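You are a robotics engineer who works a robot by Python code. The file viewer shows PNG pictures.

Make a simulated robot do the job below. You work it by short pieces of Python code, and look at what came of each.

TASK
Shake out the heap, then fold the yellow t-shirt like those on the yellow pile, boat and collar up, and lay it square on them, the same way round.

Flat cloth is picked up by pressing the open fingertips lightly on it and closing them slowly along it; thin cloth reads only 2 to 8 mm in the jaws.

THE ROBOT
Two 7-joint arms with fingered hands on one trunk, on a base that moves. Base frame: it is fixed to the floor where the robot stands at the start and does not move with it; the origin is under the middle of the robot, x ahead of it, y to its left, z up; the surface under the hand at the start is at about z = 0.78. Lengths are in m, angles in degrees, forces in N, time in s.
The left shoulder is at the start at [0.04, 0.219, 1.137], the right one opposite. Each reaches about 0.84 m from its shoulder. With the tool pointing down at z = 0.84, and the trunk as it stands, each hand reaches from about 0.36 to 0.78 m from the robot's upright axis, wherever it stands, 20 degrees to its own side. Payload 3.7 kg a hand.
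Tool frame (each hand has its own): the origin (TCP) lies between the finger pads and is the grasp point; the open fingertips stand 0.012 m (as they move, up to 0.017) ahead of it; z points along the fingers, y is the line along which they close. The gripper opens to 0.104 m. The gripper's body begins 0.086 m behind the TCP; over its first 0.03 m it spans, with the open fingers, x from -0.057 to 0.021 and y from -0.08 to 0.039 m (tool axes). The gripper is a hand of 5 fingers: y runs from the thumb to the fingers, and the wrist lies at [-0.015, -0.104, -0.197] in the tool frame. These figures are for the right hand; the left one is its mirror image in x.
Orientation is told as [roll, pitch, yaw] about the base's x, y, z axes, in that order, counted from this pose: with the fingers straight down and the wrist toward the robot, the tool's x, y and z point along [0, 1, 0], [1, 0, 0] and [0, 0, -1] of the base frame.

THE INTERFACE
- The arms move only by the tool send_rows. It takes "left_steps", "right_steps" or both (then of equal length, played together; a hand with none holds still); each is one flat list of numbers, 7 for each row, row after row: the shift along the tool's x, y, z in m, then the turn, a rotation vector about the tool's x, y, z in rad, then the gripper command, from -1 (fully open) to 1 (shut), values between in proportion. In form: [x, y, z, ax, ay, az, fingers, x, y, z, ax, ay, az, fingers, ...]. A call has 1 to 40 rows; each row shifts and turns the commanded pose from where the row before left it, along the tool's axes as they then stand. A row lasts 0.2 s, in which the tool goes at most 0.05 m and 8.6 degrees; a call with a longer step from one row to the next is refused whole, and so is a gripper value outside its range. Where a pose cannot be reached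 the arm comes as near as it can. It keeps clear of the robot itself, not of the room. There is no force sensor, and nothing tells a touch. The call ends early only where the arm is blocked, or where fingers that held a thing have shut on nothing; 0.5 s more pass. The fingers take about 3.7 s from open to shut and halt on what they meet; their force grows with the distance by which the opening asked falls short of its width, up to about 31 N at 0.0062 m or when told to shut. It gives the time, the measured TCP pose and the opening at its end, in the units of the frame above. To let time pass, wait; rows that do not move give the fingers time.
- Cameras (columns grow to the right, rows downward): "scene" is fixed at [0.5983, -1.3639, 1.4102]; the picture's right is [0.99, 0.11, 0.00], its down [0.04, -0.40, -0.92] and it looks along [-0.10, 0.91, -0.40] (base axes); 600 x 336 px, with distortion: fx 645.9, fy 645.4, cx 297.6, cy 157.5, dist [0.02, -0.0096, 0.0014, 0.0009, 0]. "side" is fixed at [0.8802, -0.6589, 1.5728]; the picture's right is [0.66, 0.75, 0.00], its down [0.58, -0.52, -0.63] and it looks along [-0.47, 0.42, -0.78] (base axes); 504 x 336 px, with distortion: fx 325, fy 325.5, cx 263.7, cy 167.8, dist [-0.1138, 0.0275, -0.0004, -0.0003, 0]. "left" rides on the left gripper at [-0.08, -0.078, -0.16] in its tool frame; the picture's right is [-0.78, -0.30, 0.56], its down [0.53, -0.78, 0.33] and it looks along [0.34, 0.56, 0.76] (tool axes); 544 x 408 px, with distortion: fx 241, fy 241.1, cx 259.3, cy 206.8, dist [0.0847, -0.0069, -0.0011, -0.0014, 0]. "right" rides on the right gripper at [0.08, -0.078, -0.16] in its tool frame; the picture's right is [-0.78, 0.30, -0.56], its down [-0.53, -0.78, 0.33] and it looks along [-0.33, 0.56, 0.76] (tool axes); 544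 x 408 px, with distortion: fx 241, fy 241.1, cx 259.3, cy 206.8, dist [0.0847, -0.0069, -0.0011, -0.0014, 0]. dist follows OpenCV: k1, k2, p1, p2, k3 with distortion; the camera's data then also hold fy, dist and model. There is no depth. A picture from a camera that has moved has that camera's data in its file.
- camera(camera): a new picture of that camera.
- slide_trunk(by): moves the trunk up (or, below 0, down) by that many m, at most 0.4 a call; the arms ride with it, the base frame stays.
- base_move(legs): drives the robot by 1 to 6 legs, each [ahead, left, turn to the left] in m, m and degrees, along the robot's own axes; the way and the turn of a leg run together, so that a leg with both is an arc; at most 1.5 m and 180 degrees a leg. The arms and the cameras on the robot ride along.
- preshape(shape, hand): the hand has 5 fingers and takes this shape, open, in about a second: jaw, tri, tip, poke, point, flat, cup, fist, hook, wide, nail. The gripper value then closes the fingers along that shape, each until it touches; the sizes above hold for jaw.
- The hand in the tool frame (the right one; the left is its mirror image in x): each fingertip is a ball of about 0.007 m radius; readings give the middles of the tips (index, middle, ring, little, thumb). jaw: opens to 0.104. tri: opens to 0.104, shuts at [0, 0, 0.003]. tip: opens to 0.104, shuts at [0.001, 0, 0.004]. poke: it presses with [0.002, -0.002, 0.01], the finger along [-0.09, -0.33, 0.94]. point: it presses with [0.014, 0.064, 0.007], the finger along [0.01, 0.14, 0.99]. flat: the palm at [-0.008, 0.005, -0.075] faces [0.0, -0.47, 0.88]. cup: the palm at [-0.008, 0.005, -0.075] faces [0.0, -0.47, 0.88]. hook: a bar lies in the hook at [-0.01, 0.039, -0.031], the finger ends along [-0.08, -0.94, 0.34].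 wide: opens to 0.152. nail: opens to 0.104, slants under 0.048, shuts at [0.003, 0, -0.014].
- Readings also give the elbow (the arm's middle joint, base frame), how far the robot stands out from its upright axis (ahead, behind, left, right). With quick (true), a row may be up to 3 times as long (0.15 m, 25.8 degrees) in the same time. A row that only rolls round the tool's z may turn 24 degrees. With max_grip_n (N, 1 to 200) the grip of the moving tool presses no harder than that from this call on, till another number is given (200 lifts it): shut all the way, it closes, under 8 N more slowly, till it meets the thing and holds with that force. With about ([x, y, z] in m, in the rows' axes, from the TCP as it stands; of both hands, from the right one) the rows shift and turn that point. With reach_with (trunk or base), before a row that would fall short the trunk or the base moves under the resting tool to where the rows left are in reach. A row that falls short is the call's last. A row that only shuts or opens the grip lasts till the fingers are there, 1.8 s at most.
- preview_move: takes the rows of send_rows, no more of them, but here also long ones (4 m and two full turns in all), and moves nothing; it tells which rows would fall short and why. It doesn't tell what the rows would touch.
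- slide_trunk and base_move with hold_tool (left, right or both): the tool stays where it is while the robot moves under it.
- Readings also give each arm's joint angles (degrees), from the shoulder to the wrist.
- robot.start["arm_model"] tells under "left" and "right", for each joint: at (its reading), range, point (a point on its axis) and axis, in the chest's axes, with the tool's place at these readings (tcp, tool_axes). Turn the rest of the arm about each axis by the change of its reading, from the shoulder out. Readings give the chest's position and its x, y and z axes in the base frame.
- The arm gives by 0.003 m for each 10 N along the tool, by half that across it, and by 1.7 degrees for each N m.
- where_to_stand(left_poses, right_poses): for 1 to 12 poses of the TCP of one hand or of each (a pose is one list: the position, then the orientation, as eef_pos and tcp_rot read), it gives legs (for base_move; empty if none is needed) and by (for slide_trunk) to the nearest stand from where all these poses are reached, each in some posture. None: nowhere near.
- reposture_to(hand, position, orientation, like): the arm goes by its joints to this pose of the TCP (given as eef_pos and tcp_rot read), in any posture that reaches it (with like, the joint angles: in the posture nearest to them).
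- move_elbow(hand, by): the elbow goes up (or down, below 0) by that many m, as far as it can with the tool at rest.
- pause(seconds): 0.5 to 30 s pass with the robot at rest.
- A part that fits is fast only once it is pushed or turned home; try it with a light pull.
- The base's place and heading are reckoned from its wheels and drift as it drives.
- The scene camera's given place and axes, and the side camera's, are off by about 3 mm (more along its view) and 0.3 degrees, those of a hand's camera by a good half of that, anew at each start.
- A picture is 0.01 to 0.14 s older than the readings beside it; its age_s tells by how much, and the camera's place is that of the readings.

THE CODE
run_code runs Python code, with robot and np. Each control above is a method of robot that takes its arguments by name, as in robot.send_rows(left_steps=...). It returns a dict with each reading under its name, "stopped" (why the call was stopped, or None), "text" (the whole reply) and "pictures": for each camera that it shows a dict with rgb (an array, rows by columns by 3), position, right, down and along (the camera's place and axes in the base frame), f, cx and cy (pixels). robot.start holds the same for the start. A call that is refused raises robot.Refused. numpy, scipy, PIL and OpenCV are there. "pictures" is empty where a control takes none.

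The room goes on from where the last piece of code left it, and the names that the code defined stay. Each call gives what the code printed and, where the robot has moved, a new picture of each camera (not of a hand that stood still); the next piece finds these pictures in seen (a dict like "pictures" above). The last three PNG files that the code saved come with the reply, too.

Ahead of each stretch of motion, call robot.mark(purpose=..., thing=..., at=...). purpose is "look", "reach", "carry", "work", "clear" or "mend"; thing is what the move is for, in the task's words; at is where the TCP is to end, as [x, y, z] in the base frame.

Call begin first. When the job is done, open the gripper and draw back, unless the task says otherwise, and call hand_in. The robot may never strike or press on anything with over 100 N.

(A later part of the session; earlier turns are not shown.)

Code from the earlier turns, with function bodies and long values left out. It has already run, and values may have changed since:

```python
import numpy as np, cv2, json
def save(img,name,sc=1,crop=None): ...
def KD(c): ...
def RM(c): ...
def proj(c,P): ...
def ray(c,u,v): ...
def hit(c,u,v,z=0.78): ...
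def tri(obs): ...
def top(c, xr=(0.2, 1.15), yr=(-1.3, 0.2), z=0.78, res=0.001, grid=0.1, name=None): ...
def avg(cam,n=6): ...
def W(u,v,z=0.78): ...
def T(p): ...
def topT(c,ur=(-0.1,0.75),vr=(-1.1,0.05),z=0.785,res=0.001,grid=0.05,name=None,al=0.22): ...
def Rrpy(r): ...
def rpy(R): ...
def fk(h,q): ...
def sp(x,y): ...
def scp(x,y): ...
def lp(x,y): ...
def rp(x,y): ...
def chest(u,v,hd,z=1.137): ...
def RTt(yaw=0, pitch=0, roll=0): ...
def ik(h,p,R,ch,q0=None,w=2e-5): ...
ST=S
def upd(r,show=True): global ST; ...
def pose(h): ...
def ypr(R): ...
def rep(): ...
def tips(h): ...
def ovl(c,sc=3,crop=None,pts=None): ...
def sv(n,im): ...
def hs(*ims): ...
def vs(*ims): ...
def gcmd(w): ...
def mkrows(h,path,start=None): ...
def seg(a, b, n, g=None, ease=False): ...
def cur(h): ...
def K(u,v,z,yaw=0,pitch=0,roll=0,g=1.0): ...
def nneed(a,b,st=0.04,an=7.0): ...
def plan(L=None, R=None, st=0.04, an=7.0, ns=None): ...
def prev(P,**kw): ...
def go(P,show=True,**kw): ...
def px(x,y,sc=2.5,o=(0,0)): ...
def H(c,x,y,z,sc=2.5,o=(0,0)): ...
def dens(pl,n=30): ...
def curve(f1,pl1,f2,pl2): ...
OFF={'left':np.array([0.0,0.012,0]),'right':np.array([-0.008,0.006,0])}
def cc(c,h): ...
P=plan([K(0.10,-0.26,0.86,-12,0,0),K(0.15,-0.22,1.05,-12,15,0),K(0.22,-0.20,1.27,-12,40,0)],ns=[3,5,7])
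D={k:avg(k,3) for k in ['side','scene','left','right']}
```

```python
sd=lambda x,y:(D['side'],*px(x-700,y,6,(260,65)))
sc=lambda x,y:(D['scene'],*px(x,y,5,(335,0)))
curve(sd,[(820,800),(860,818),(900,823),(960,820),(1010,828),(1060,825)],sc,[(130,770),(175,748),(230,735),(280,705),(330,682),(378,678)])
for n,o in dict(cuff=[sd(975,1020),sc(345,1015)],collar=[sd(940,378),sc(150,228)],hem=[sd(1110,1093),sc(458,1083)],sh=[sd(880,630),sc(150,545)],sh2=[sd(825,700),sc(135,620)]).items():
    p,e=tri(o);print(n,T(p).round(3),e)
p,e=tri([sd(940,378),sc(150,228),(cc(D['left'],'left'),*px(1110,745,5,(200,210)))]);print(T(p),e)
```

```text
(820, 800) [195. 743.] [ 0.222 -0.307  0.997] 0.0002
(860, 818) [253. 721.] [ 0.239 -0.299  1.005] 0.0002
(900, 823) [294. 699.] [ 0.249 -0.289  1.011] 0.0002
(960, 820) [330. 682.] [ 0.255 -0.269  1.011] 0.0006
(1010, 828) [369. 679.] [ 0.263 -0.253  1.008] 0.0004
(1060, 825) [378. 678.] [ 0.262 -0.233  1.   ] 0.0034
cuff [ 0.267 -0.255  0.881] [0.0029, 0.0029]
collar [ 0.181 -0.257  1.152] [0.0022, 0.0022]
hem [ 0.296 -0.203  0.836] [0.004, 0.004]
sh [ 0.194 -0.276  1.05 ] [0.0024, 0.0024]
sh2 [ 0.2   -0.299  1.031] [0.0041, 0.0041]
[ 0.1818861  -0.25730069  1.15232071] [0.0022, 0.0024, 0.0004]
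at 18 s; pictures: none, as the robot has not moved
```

```python
def chnow(): return np.array(ST['chest position']),np.array(ST['chest axes']).T
ch=chest(-0.34,-0.413,15.2)
q0=np.array(ST['right_joint angles'])
print(T(ch[1]@fk('right',q0)[0]+ch[0]))
for k in [K(0.205,-0.43,1.0,0,0,75),K(0.205,-0.43,1.0,0,15,60)]:
  for qn in ([40,40,-40,100,40,-40,30.],[20,70,-30,100,60,-40,30.]):
    q,e,pts=ik('right',k[0],k[1],ch,np.array(qn));print(q.round(),round(e,4),'elbow',T(pts[3]).round(2),'wrist',T(pts[5]).round(2))
    print(np.array([T(ch[1]@fk('right',q0+(q-q0)*s)[0]+ch[0]) for s in np.linspace(0,1,9)]).round(2).tolist())
# is it reachable by rows from the present posture?
g=gcmd(0.06)
r=prev(plan(None,[K(0.205,-0.43,1.0,0,0,75,g),K(0.215,-0.30,1.0,0,0,75,g),K(0.25,-0.44,1.27,20,40,0,g),K(0.36,-0.25,1.22,60,45,0,g),K(0.37,-0.58,0.81,50,10,0,g)],st=0.08,an=15))
```

```text
[ 0.17300856 -0.39908748  0.90267804]
[ 16.  43. -11. 115.  65. -39.  68.] 0.0 elbow [-0.11 -0.8   0.92] wrist [ 0.1  -0.62  1.04]
[[0.17, -0.4, 0.9], [0.22, -0.49, 0.94], [0.25, -0.57, 0.97], [0.25, -0.63, 0.98], [0.24, -0.66, 0.97], [0.23, -0.65, 0.95], [0.23, -0.6, 0.95], [0.22, -0.52, 0.96], [0.21, -0.43, 1.0]]
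[ 18.  47. -15. 115.  65. -35.  71.] 0.0 elbow [-0.1  -0.81  0.94] wrist [ 0.1  -0.62  1.04]
[[0.17, -0.4, 0.9], [0.22, -0.49, 0.94], [0.24, -0.57, 0.97], [0.25, -0.63, 0.98], [0.24, -0.65, 0.97], [0.23, -0.64, 0.96], [0.23, -0.6, 0.95], [0.22, -0.52, 0.96], [0.21, -0.43, 1.0]]
[ 18.  42. -11. 121.  49. -44.  63.] 0.0 elbow [-0.1  -0.79  0.92] wrist [ 0.08 -0.61  1.06]
[[0.17, -0.4, 0.9], [0.23, -0.49, 0.95], [0.25, -0.58, 0.97], [0.25, -0.64, 0.98], [0.24, -0.66, 0.97], [0.23, -0.65, 0.95], [0.23, -0.6, 0.95], [0.22, -0.53, 0.96], [0.21, -0.43, 1.0]]
[ 18.  44. -14. 121.  48. -42.  66.] 0.0 elbow [-0.1  -0.8   0.93] wrist [ 0.08 -0.61  1.06]
[[0.17, -0.4, 0.9], [0.22, -0.49, 0.94], [0.25, -0.57, 0.97], [0.25, -0.63, 0.98], [0.24, -0.66, 0.97], [0.23, -0.65, 0.96], [0.23, -0.6, 0.95], [0.22, -0.52, 0.96], [0.21, -0.43, 1.0]]
right hand would fall short: row 5, 6, 7, 8, 16, 17, 18, 19, 20, 21, 22, 23 (row 5: joint 1, 7 at its end (1 is at the shoulder); short by 0.021 m and 16.0 degrees; another posture of the arm reaches the last pose; with reach_with the robot looks for a place from which the rows are in reach)
right fingertips at the last pose, as now bent (base frame): [[0.683, -0.663, 0.813], [0.691, -0.677, 0.813], [0.699, -0.691, 0.817], [0.707, -0.705, 0.829], [0.621, -0.704, 0.801]]
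at 19 s; pictures: scene, side
```

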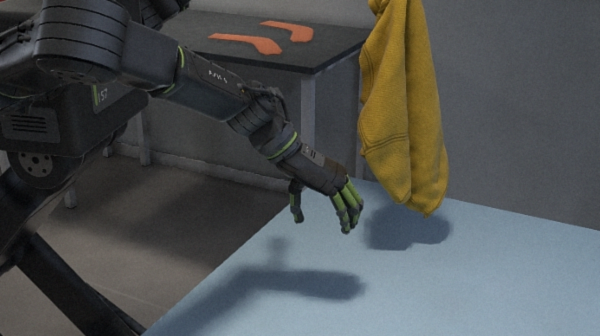

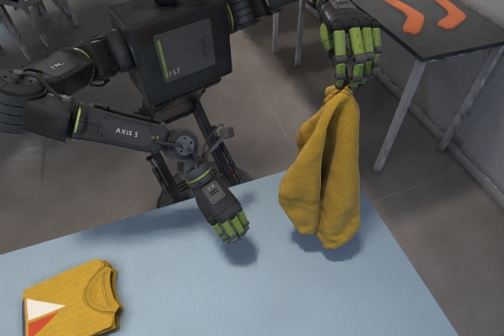

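```python
def repo(h,k,like):
    r=robot.reposture_to(hand=h,position=[float(x) for x in k[0]],orientation=[float(x) for x in rpy(k[1])],like=[float(x) for x in like]); return upd(r)
robot.mark(purpose='reach',thing='other shoulder of the yellow t-shirt',at=W(0.21,-0.295,1.0).tolist())
r=repo('right',K(0.195,-0.39,1.015,0,10,65),[25,50,-20,115,52,-40,68])
D={k:avg(k,2) for k in ['side','scene','left','right']}
sv('a.png',hs(ovl(D['scene'],5,(275,0,475,235)),ovl(D['side'],6,(220,65,380,260))))
sv('b.png',ovl(D['right'],2.5))
```

```text
t 24.4 stopped None base [-0.34  -0.413] 15.2 chest z 1.1368
  left [ 0.219  -0.2004  1.2693] [-12.2  40.1   0.2] w 0.0013 q [124.6, 38.9, -96.4, 96.6, -114.4, 40.4, -127.0] elb [-0.2   0.04  1.28]
  right [ 0.1958 -0.3904  1.0149] [-0.1  9.9 65.1] w 0.0602 q [58.1, 63.5, -66.8, 121.7, 20.6, -26.8, 123.4] elb [-0.04 -0.84  1.06]
at 24 s; pictures: scene, right, side, a.png, b.png
```

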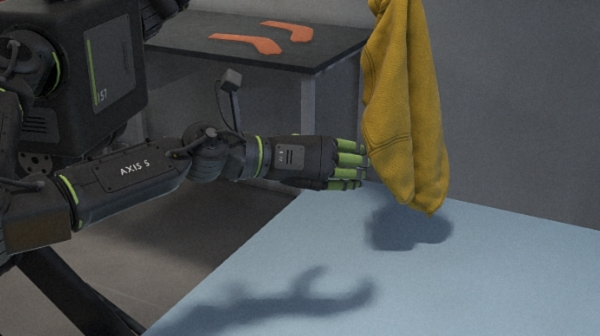

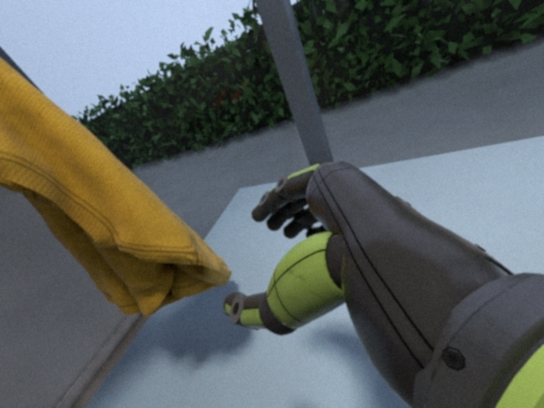

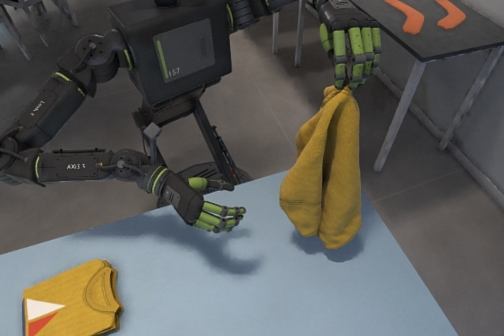

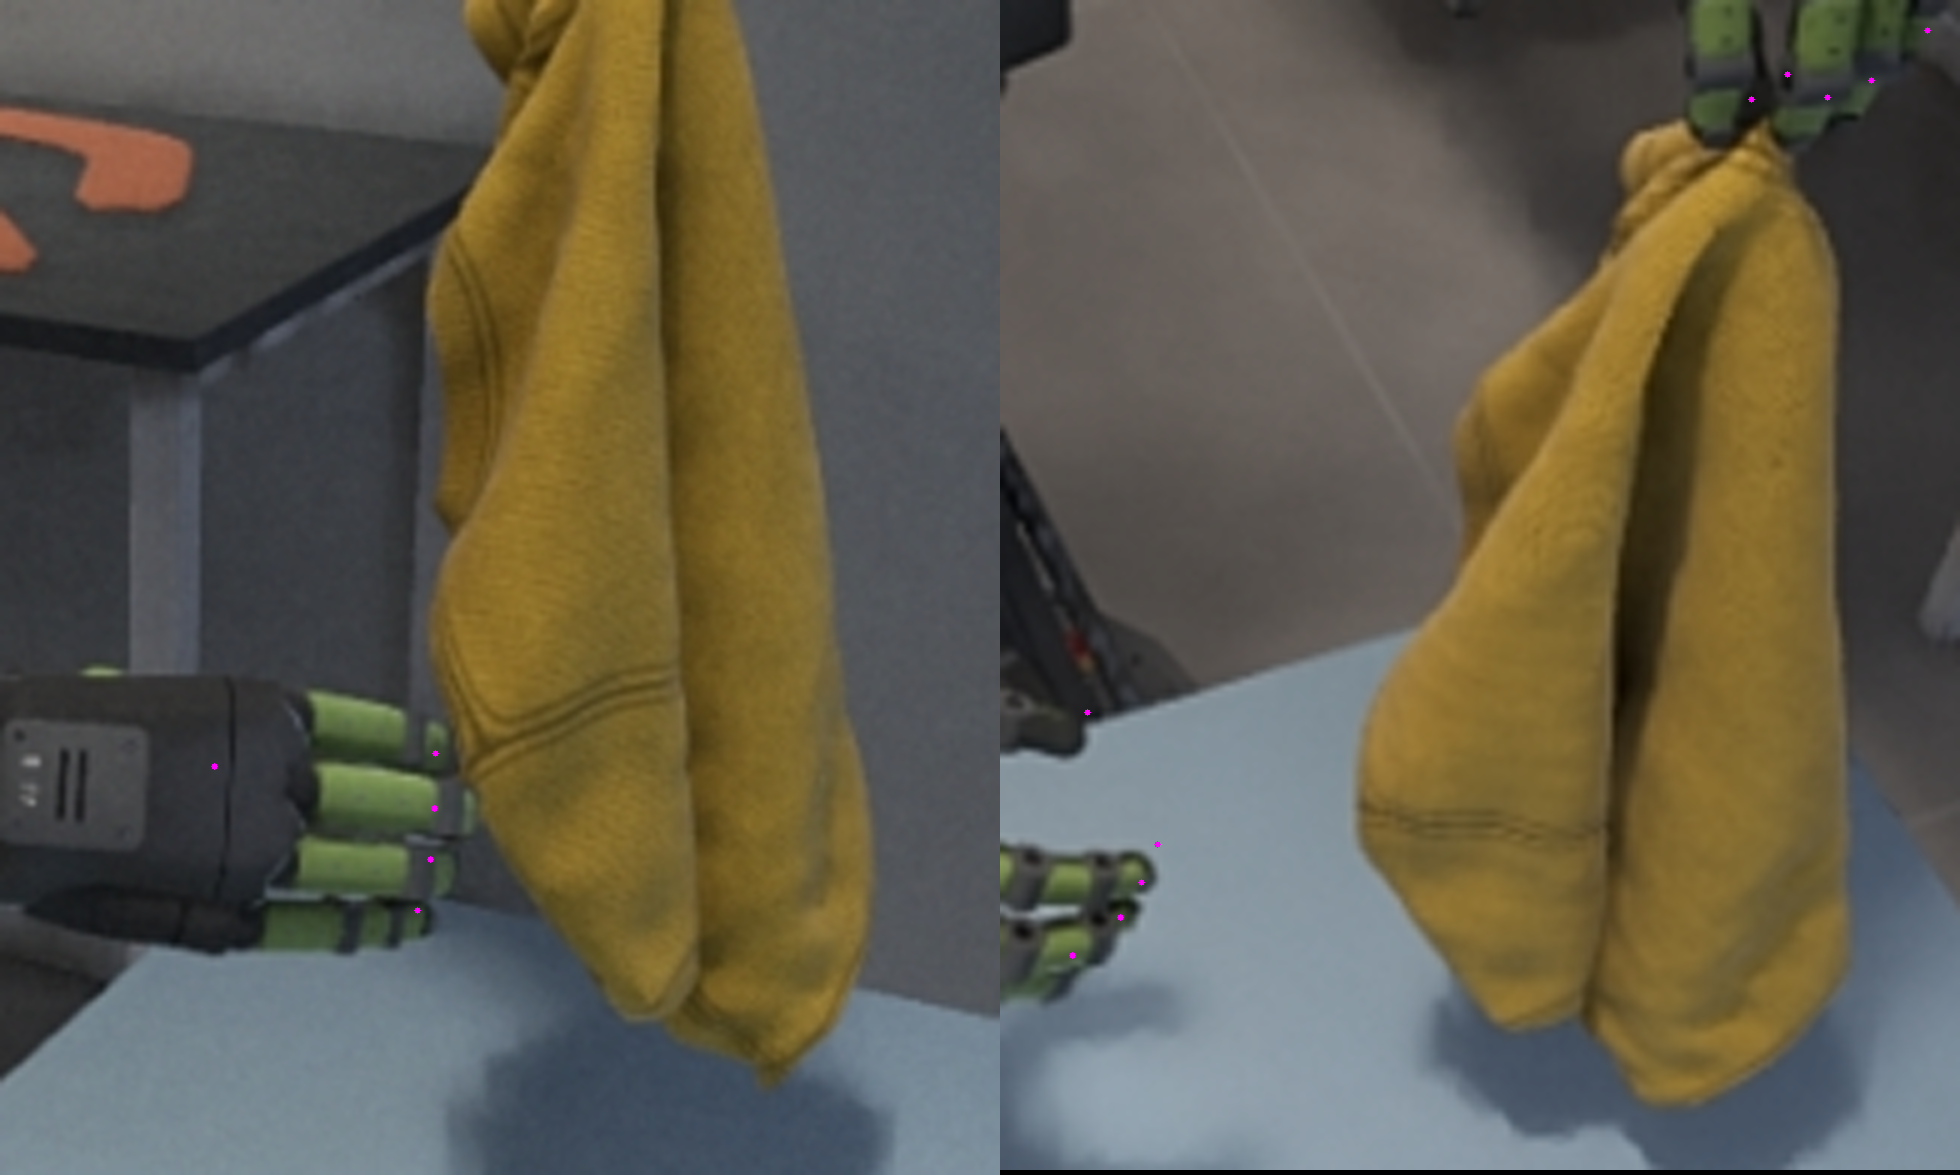

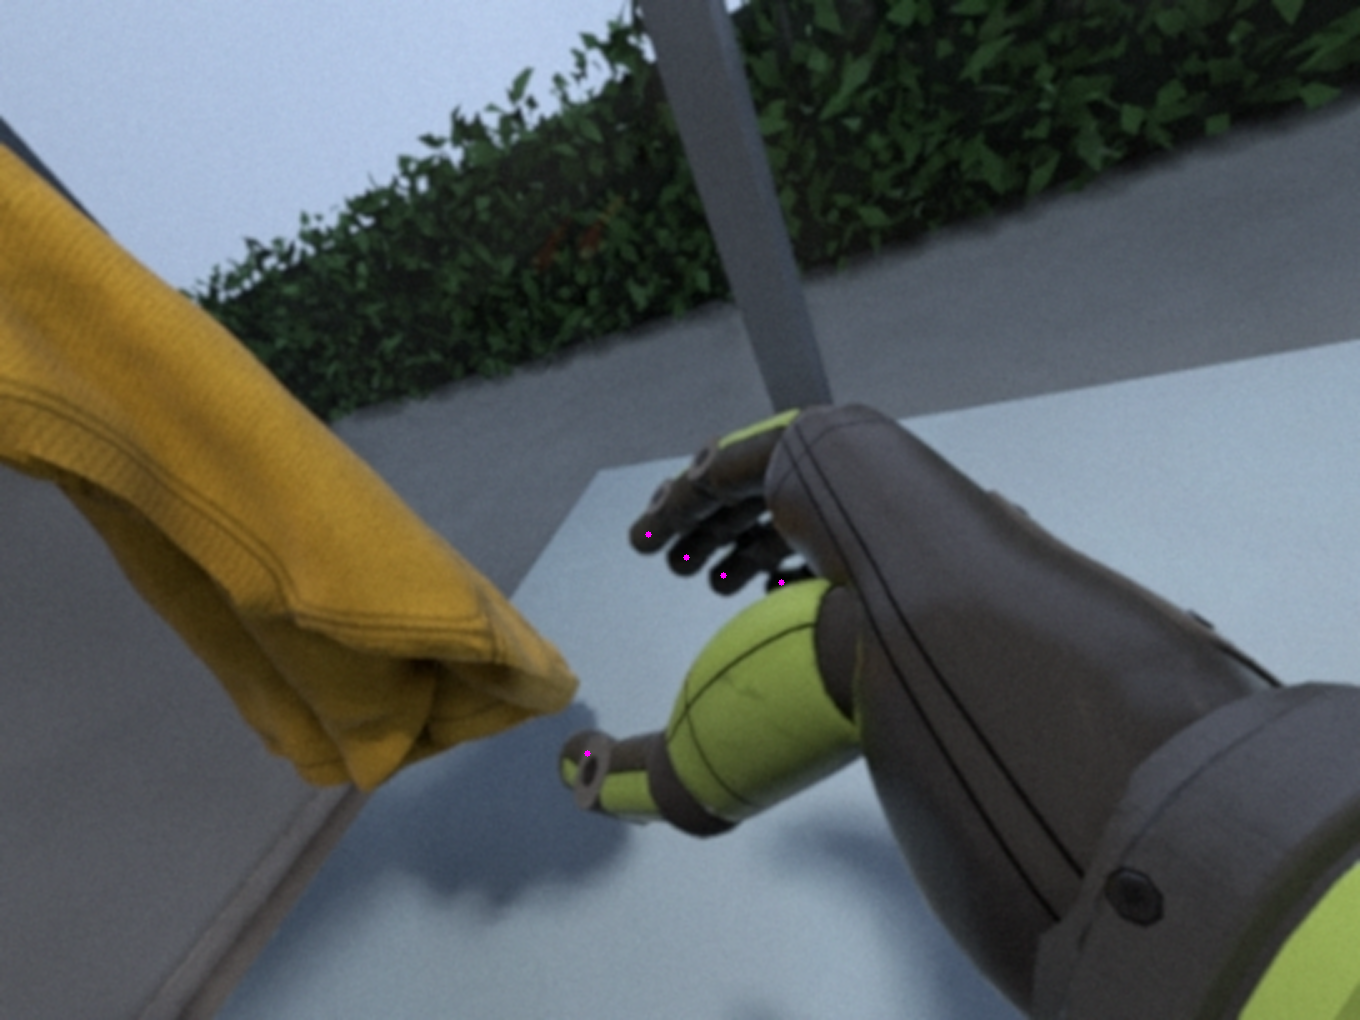

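```python
sd=lambda x,y:(D['side'],*px(x-1000,y,6,(220,65)))
sc=lambda x,y:(D['scene'],*px(x,y,5,(275,0)))
rr=lambda x,y:(cc(D['right'],'right'),*px(x,y))
p,e=tri([rr(495,642),sc(478,750)]);print('junction',T(p),e)
p,e=tri([rr(495,642),sc(478,750),sd(1358,800)]);print('junction',T(p),e)
p,e=tri([rr(298,615),sc(440,600)]);print('neck',T(p),e)
curve(rr,[(298,615),(350,628),(400,636),(450,640)],sc,[(450,520),(440,570),(432,620),(450,690),(478,750)])
print('middle tip',T(tri([sc(455,812),sd(1125,912)])[0]),T(tips('right')[1]),'index',T(tri([sc(440,752),sd(1138,872)])[0]),T(tips('right')[0]))
sv('b.png',ovl(D['right'],7,(60,190,290,330)))
```

```text
junction [ 0.21574057 -0.30532533  0.9919334 ] [0.0008, 0.0008]
junction [ 0.21654944 -0.30504158  0.99116615] [0.0007, 0.0015, 0.0016]
neck [ 0.18579256 -0.26478956  1.03547705] [0.008, 0.008]
(298, 615) [444. 552.] [ 0.185 -0.264  1.044] 0.0002
(350, 628) [435. 602.] [ 0.189 -0.28   1.032] 0.0004
(400, 636) [440. 652.] [ 0.195 -0.29   1.019] 0.0008
(450, 640) [455. 701.] [ 0.205 -0.299  1.006] 0.0002
middle tip [ 0.24577653 -0.40110651  1.01417803] [ 0.23491023 -0.39201788  1.01005326] index [ 0.23924556 -0.39440545  1.02873489] [ 0.23173307 -0.3844433   1.0248435 ]
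at 24 s; pictures: b.png
```

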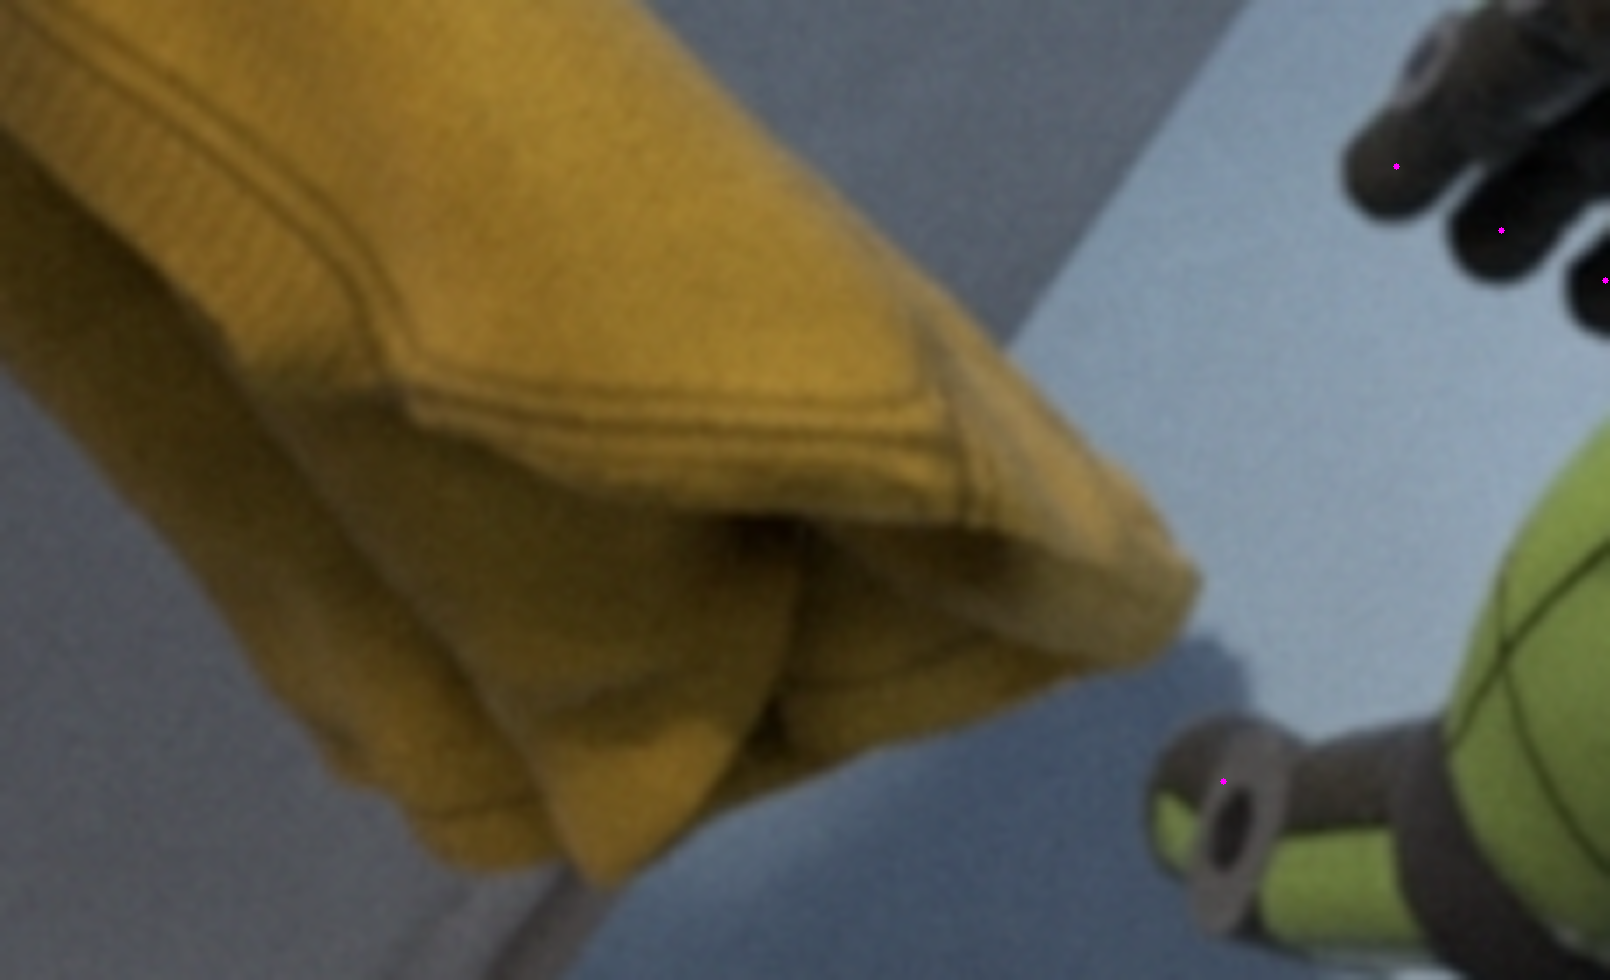

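```python
OFF['right']=np.array([-0.008,0.008,0])
g=gcmd(0.05)
P=plan(None,[K(0.184,-0.338,1.0,-30,5,80,g),K(0.218,-0.287,0.994,-30,5,80,g)],ns=[5,4])
prev(P)
r=go(P)
D={k:avg(k,1) for k in ['side','scene','right']}
sv('a.png',hs(ovl(D['scene'],5,(275,0,475,235)),ovl(D['side'],6,(220,65,380,260))))
sv('b.png',ovl(D['right'],4,(100,130,400,380)))
```

```text
every row is in reach
right fingertips at the last pose, as now bent (base frame): [[0.644, -0.383, 1.003], [0.642, -0.386, 0.986], [0.639, -0.392, 0.971], [0.629, -0.403, 0.958], [0.595, -0.326, 0.99]]
t 27.3 stopped None base [-0.34  -0.413] 15.2 chest z 1.1361
  left [ 0.2186 -0.1995  1.2693] [-12.2  40.2   0.1] w 0.0013 q [124.7, 38.9, -96.4, 96.5, -114.2, 40.5, -127.0] elb [-0.2   0.04  1.28]
  right [ 0.2174 -0.287   0.9943] [-29.9   5.2  80.2] w 0.0502 q [40.7, 26.4, -58.8, 114.2, -24.7, -64.9, 146.6] elb [-0.02 -0.68  0.92]
at 27 s; pictures: scene, right, side, a.png, b.png
```

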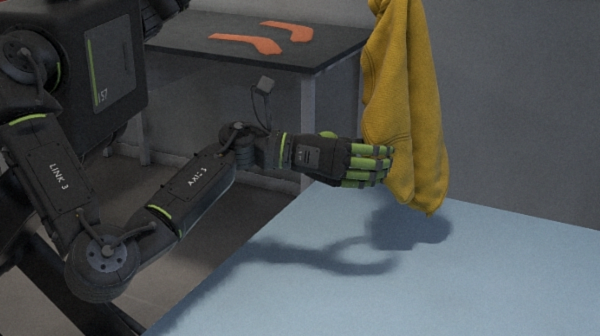

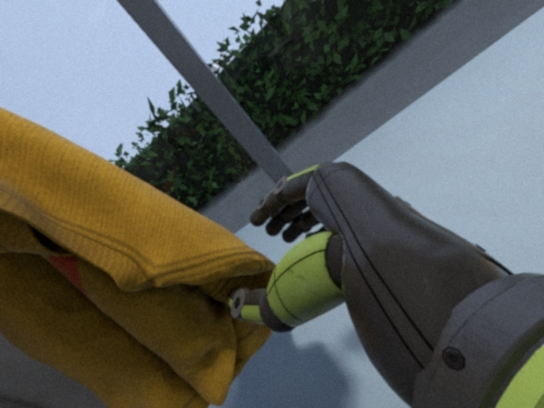

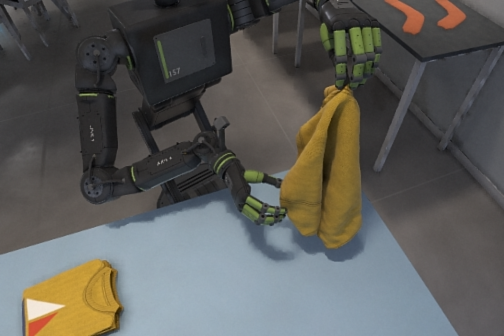

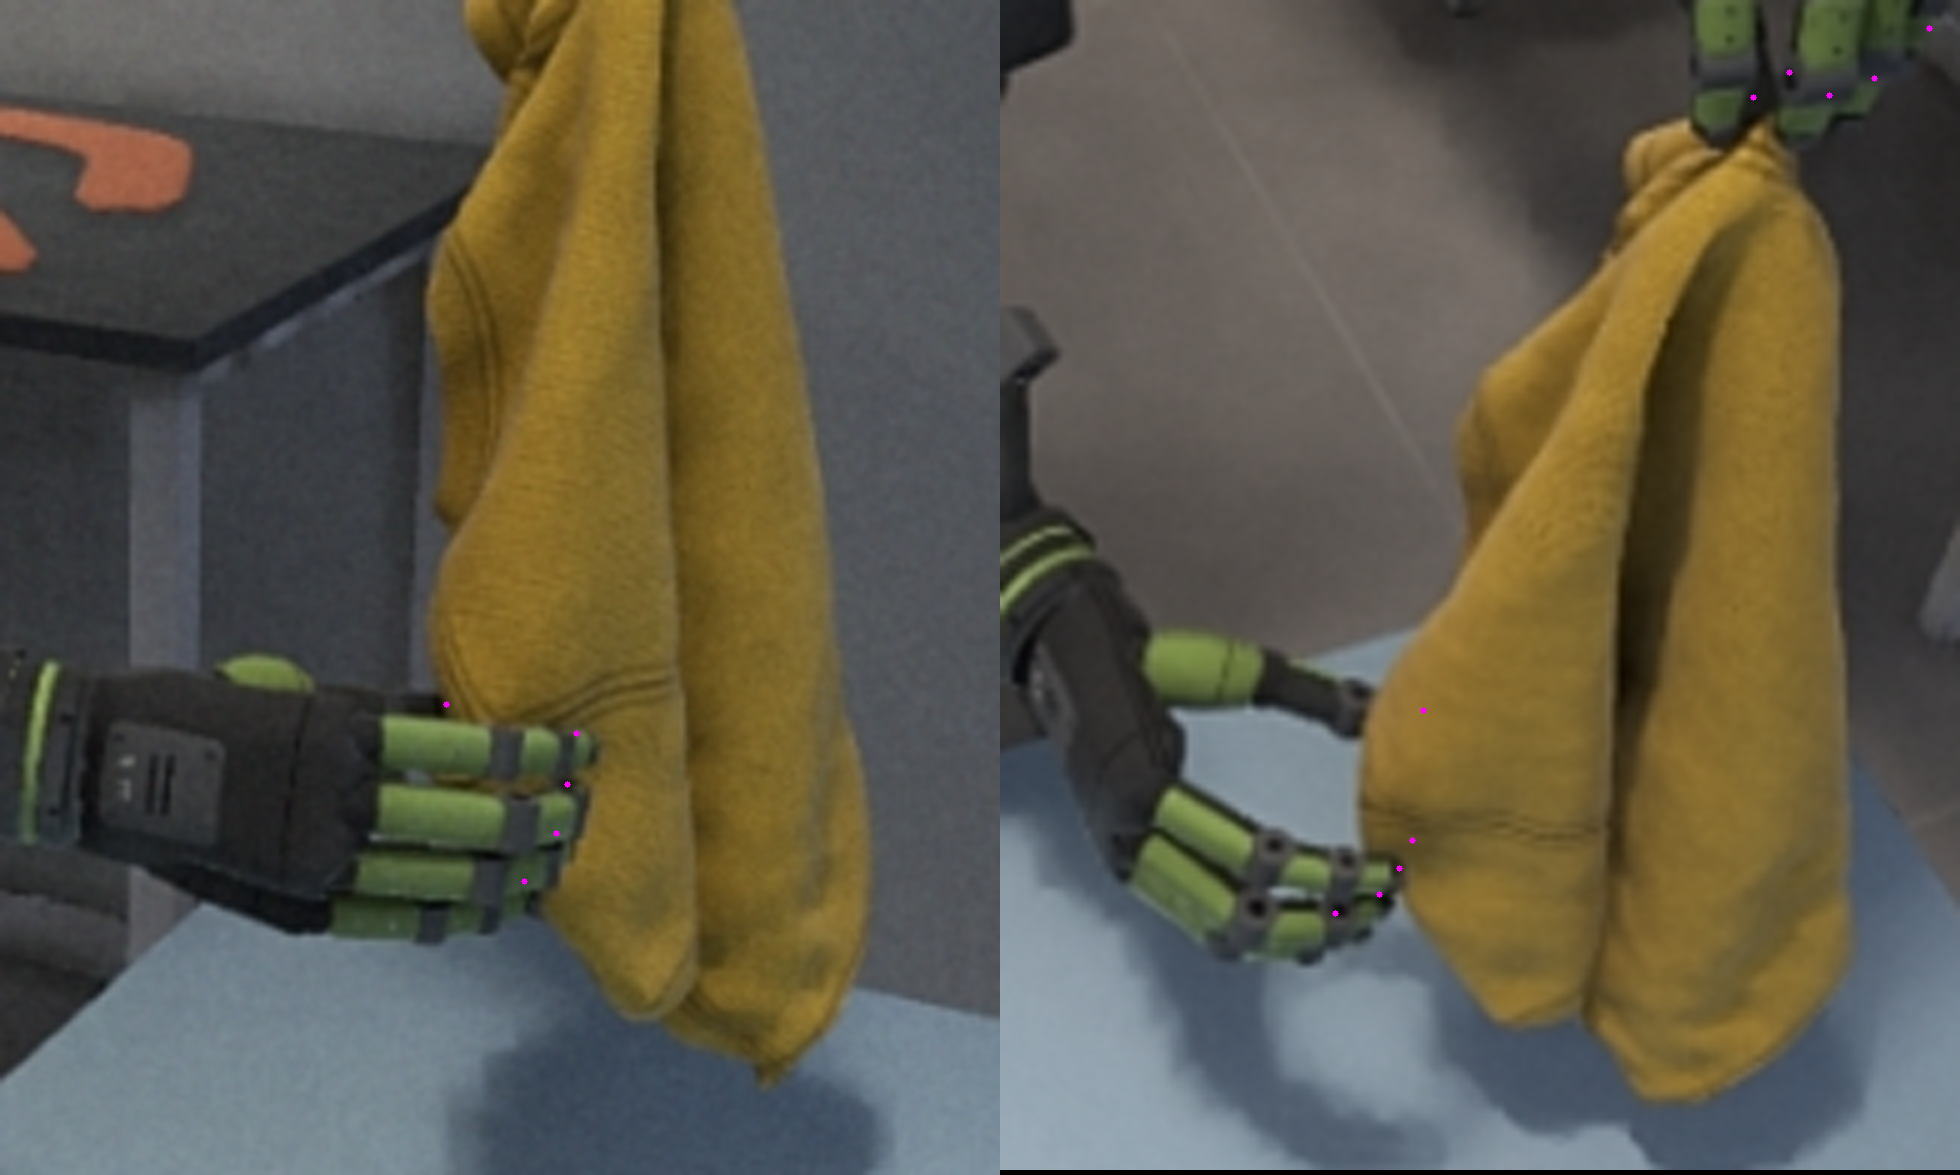

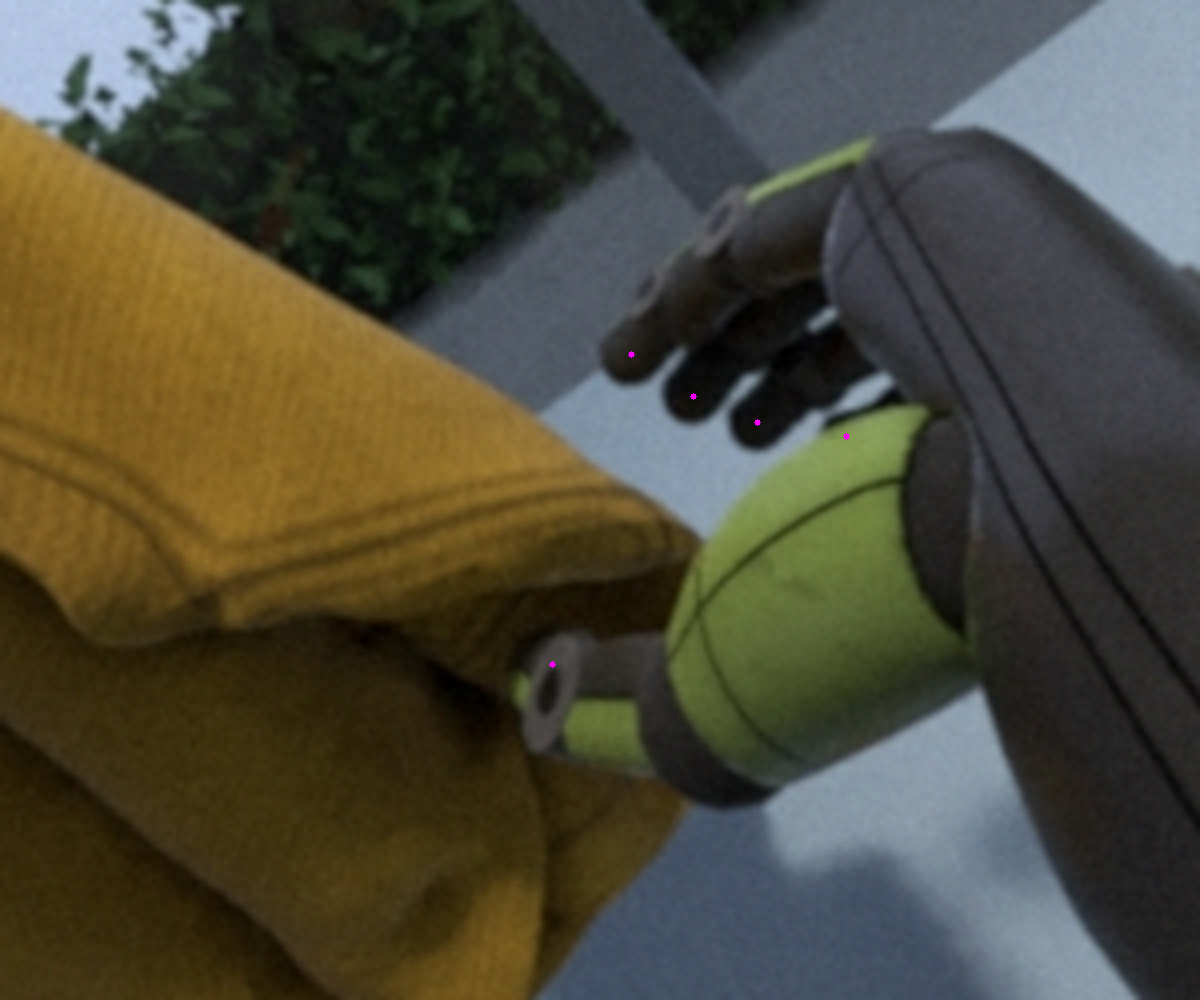

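```python
P=plan(None,[K(0.220,-0.284,0.994,-30,5,80,1.0)],ns=[8])
r=go(P); print(ST['right_fingertips'])
if ST['right_gripper_width']>0.0005:
    Ls=[];Rs=[]
    for s in (0.25,0.5,0.75,1.0):
        a=np.radians(17+73*s); lz=1.269-0.03*s; lv=-0.20+0.01*s; lu=0.219-0.02*s
        Ls.append(K(lu,lv,lz,-12+12*s,40,0))
        Rs.append(K(lu+0.045*s,lv-0.268*np.sin(a),lz-0.268*np.cos(a),-30+50*s,5+35*s,80-75*s))
    P=plan(Ls,Rs,st=0.03)
    q=prev(P)
    if 'every row is in reach' in q['text']:
        robot.mark(purpose='work',thing='shake out the heap',at=Rs[-1][0].tolist())
        r=go(P)
```

```text
t 30.5 stopped None base [-0.34  -0.413] 15.2 chest z 1.1361
  left [ 0.2189 -0.1993  1.269 ] [-12.2  40.2   0.1] w 0.0013 q [124.7, 38.9, -96.4, 96.5, -114.2, 40.5, -127.0] elb [-0.2   0.04  1.28]
  right [ 0.2199 -0.2837  0.9935] [-29.9   4.9  79.7] w 0.0064 q [41.1, 25.7, -58.7, 113.4, -23.9, -65.0, 146.1] elb [-0.02 -0.68  0.92]
[[0.0117, 0.0098, 0.0028], [-0.0105, 0.0107, 0.0027], [-0.0294, 0.0078, -0.0002], [-0.0426, 0.0094, -0.0124], [0.0024, 0.0007, -0.0009]]
every row is in reach
left fingertips at the last pose, as now bent (base frame): [[0.634, -0.267, 1.238], [0.648, -0.254, 1.243], [0.646, -0.236, 1.241], [0.646, -0.22, 1.252], [0.637, -0.259, 1.244]]
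right fingertips at the last pose, as now bent (base frame): [[0.589, -0.518, 1.243], [0.59, -0.538, 1.243], [0.586, -0.555, 1.241], [0.581, -0.571, 1.251], [0.58, -0.526, 1.24]]
t 34.2 stopped None base [-0.34  -0.413] 15.2 chest z 1.1366
  left [ 0.1983 -0.1912  1.2394] [ 0.3 39.7 -0.2] w 0.0013 q [125.5, 39.0, -98.3, 106.9, -129.2, 55.5, -106.6] elb [-0.2   0.04  1.28]
  right [ 0.244  -0.4582  1.2388] [19.8 39.9  5.2] w 0.0038 q [97.4, 55.1, -60.5, 115.5, 49.6, -70.2, 55.8] elb [ 0.01 -0.8   1.17]
at 34 s; pictures: scene, right, left, side
```

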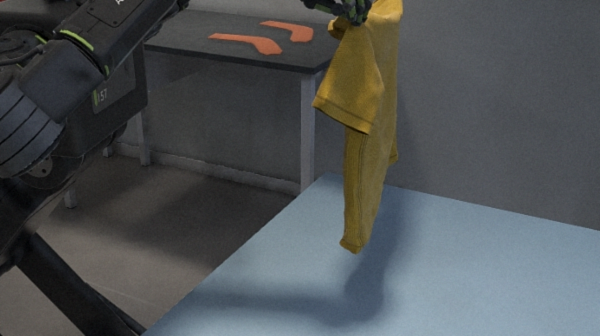

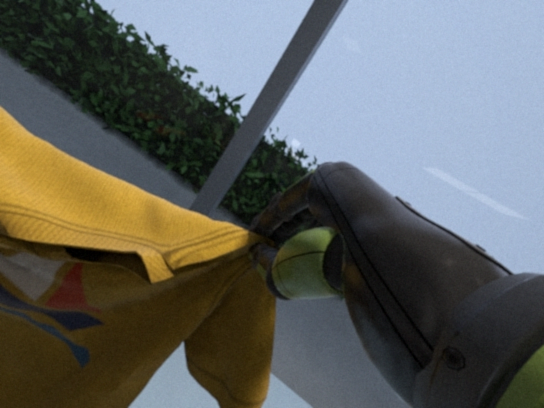

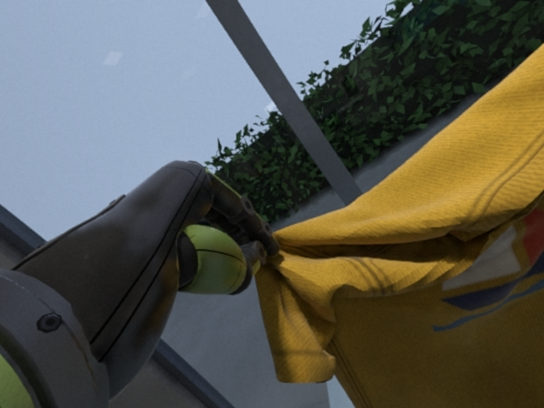

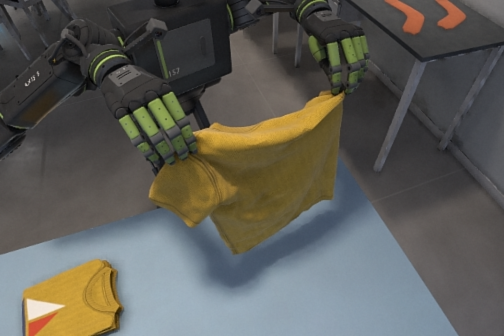

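```python
D={k:avg(k,2) for k in ['side','scene','left','right']}
sv('a.png',hs(ovl(D['scene'],4,(275,0,435,270)),ovl(D['side'],5,(130,50,380,266))))
sv('b.png',ovl(D['left'],4,(200,60,544,408)))
sv('c.png',ovl(D['right'],4,(0,100,344,408)))
for n,o in dict(hemR=[(D['side'],237,252),(D['scene'],355,252)],hemL=[(D['side'],333,199),(D['scene'],397,160)]).items():
    p,e=tri(o);print(n,T(p).round(3),e)
```

```text
hemR [ 0.244 -0.419  0.865] [0.0031, 0.0031]
hemL [ 0.22  -0.163  0.917] [0.0026, 0.0026]
at 36 s; pictures: a.png, b.png, c.png
```

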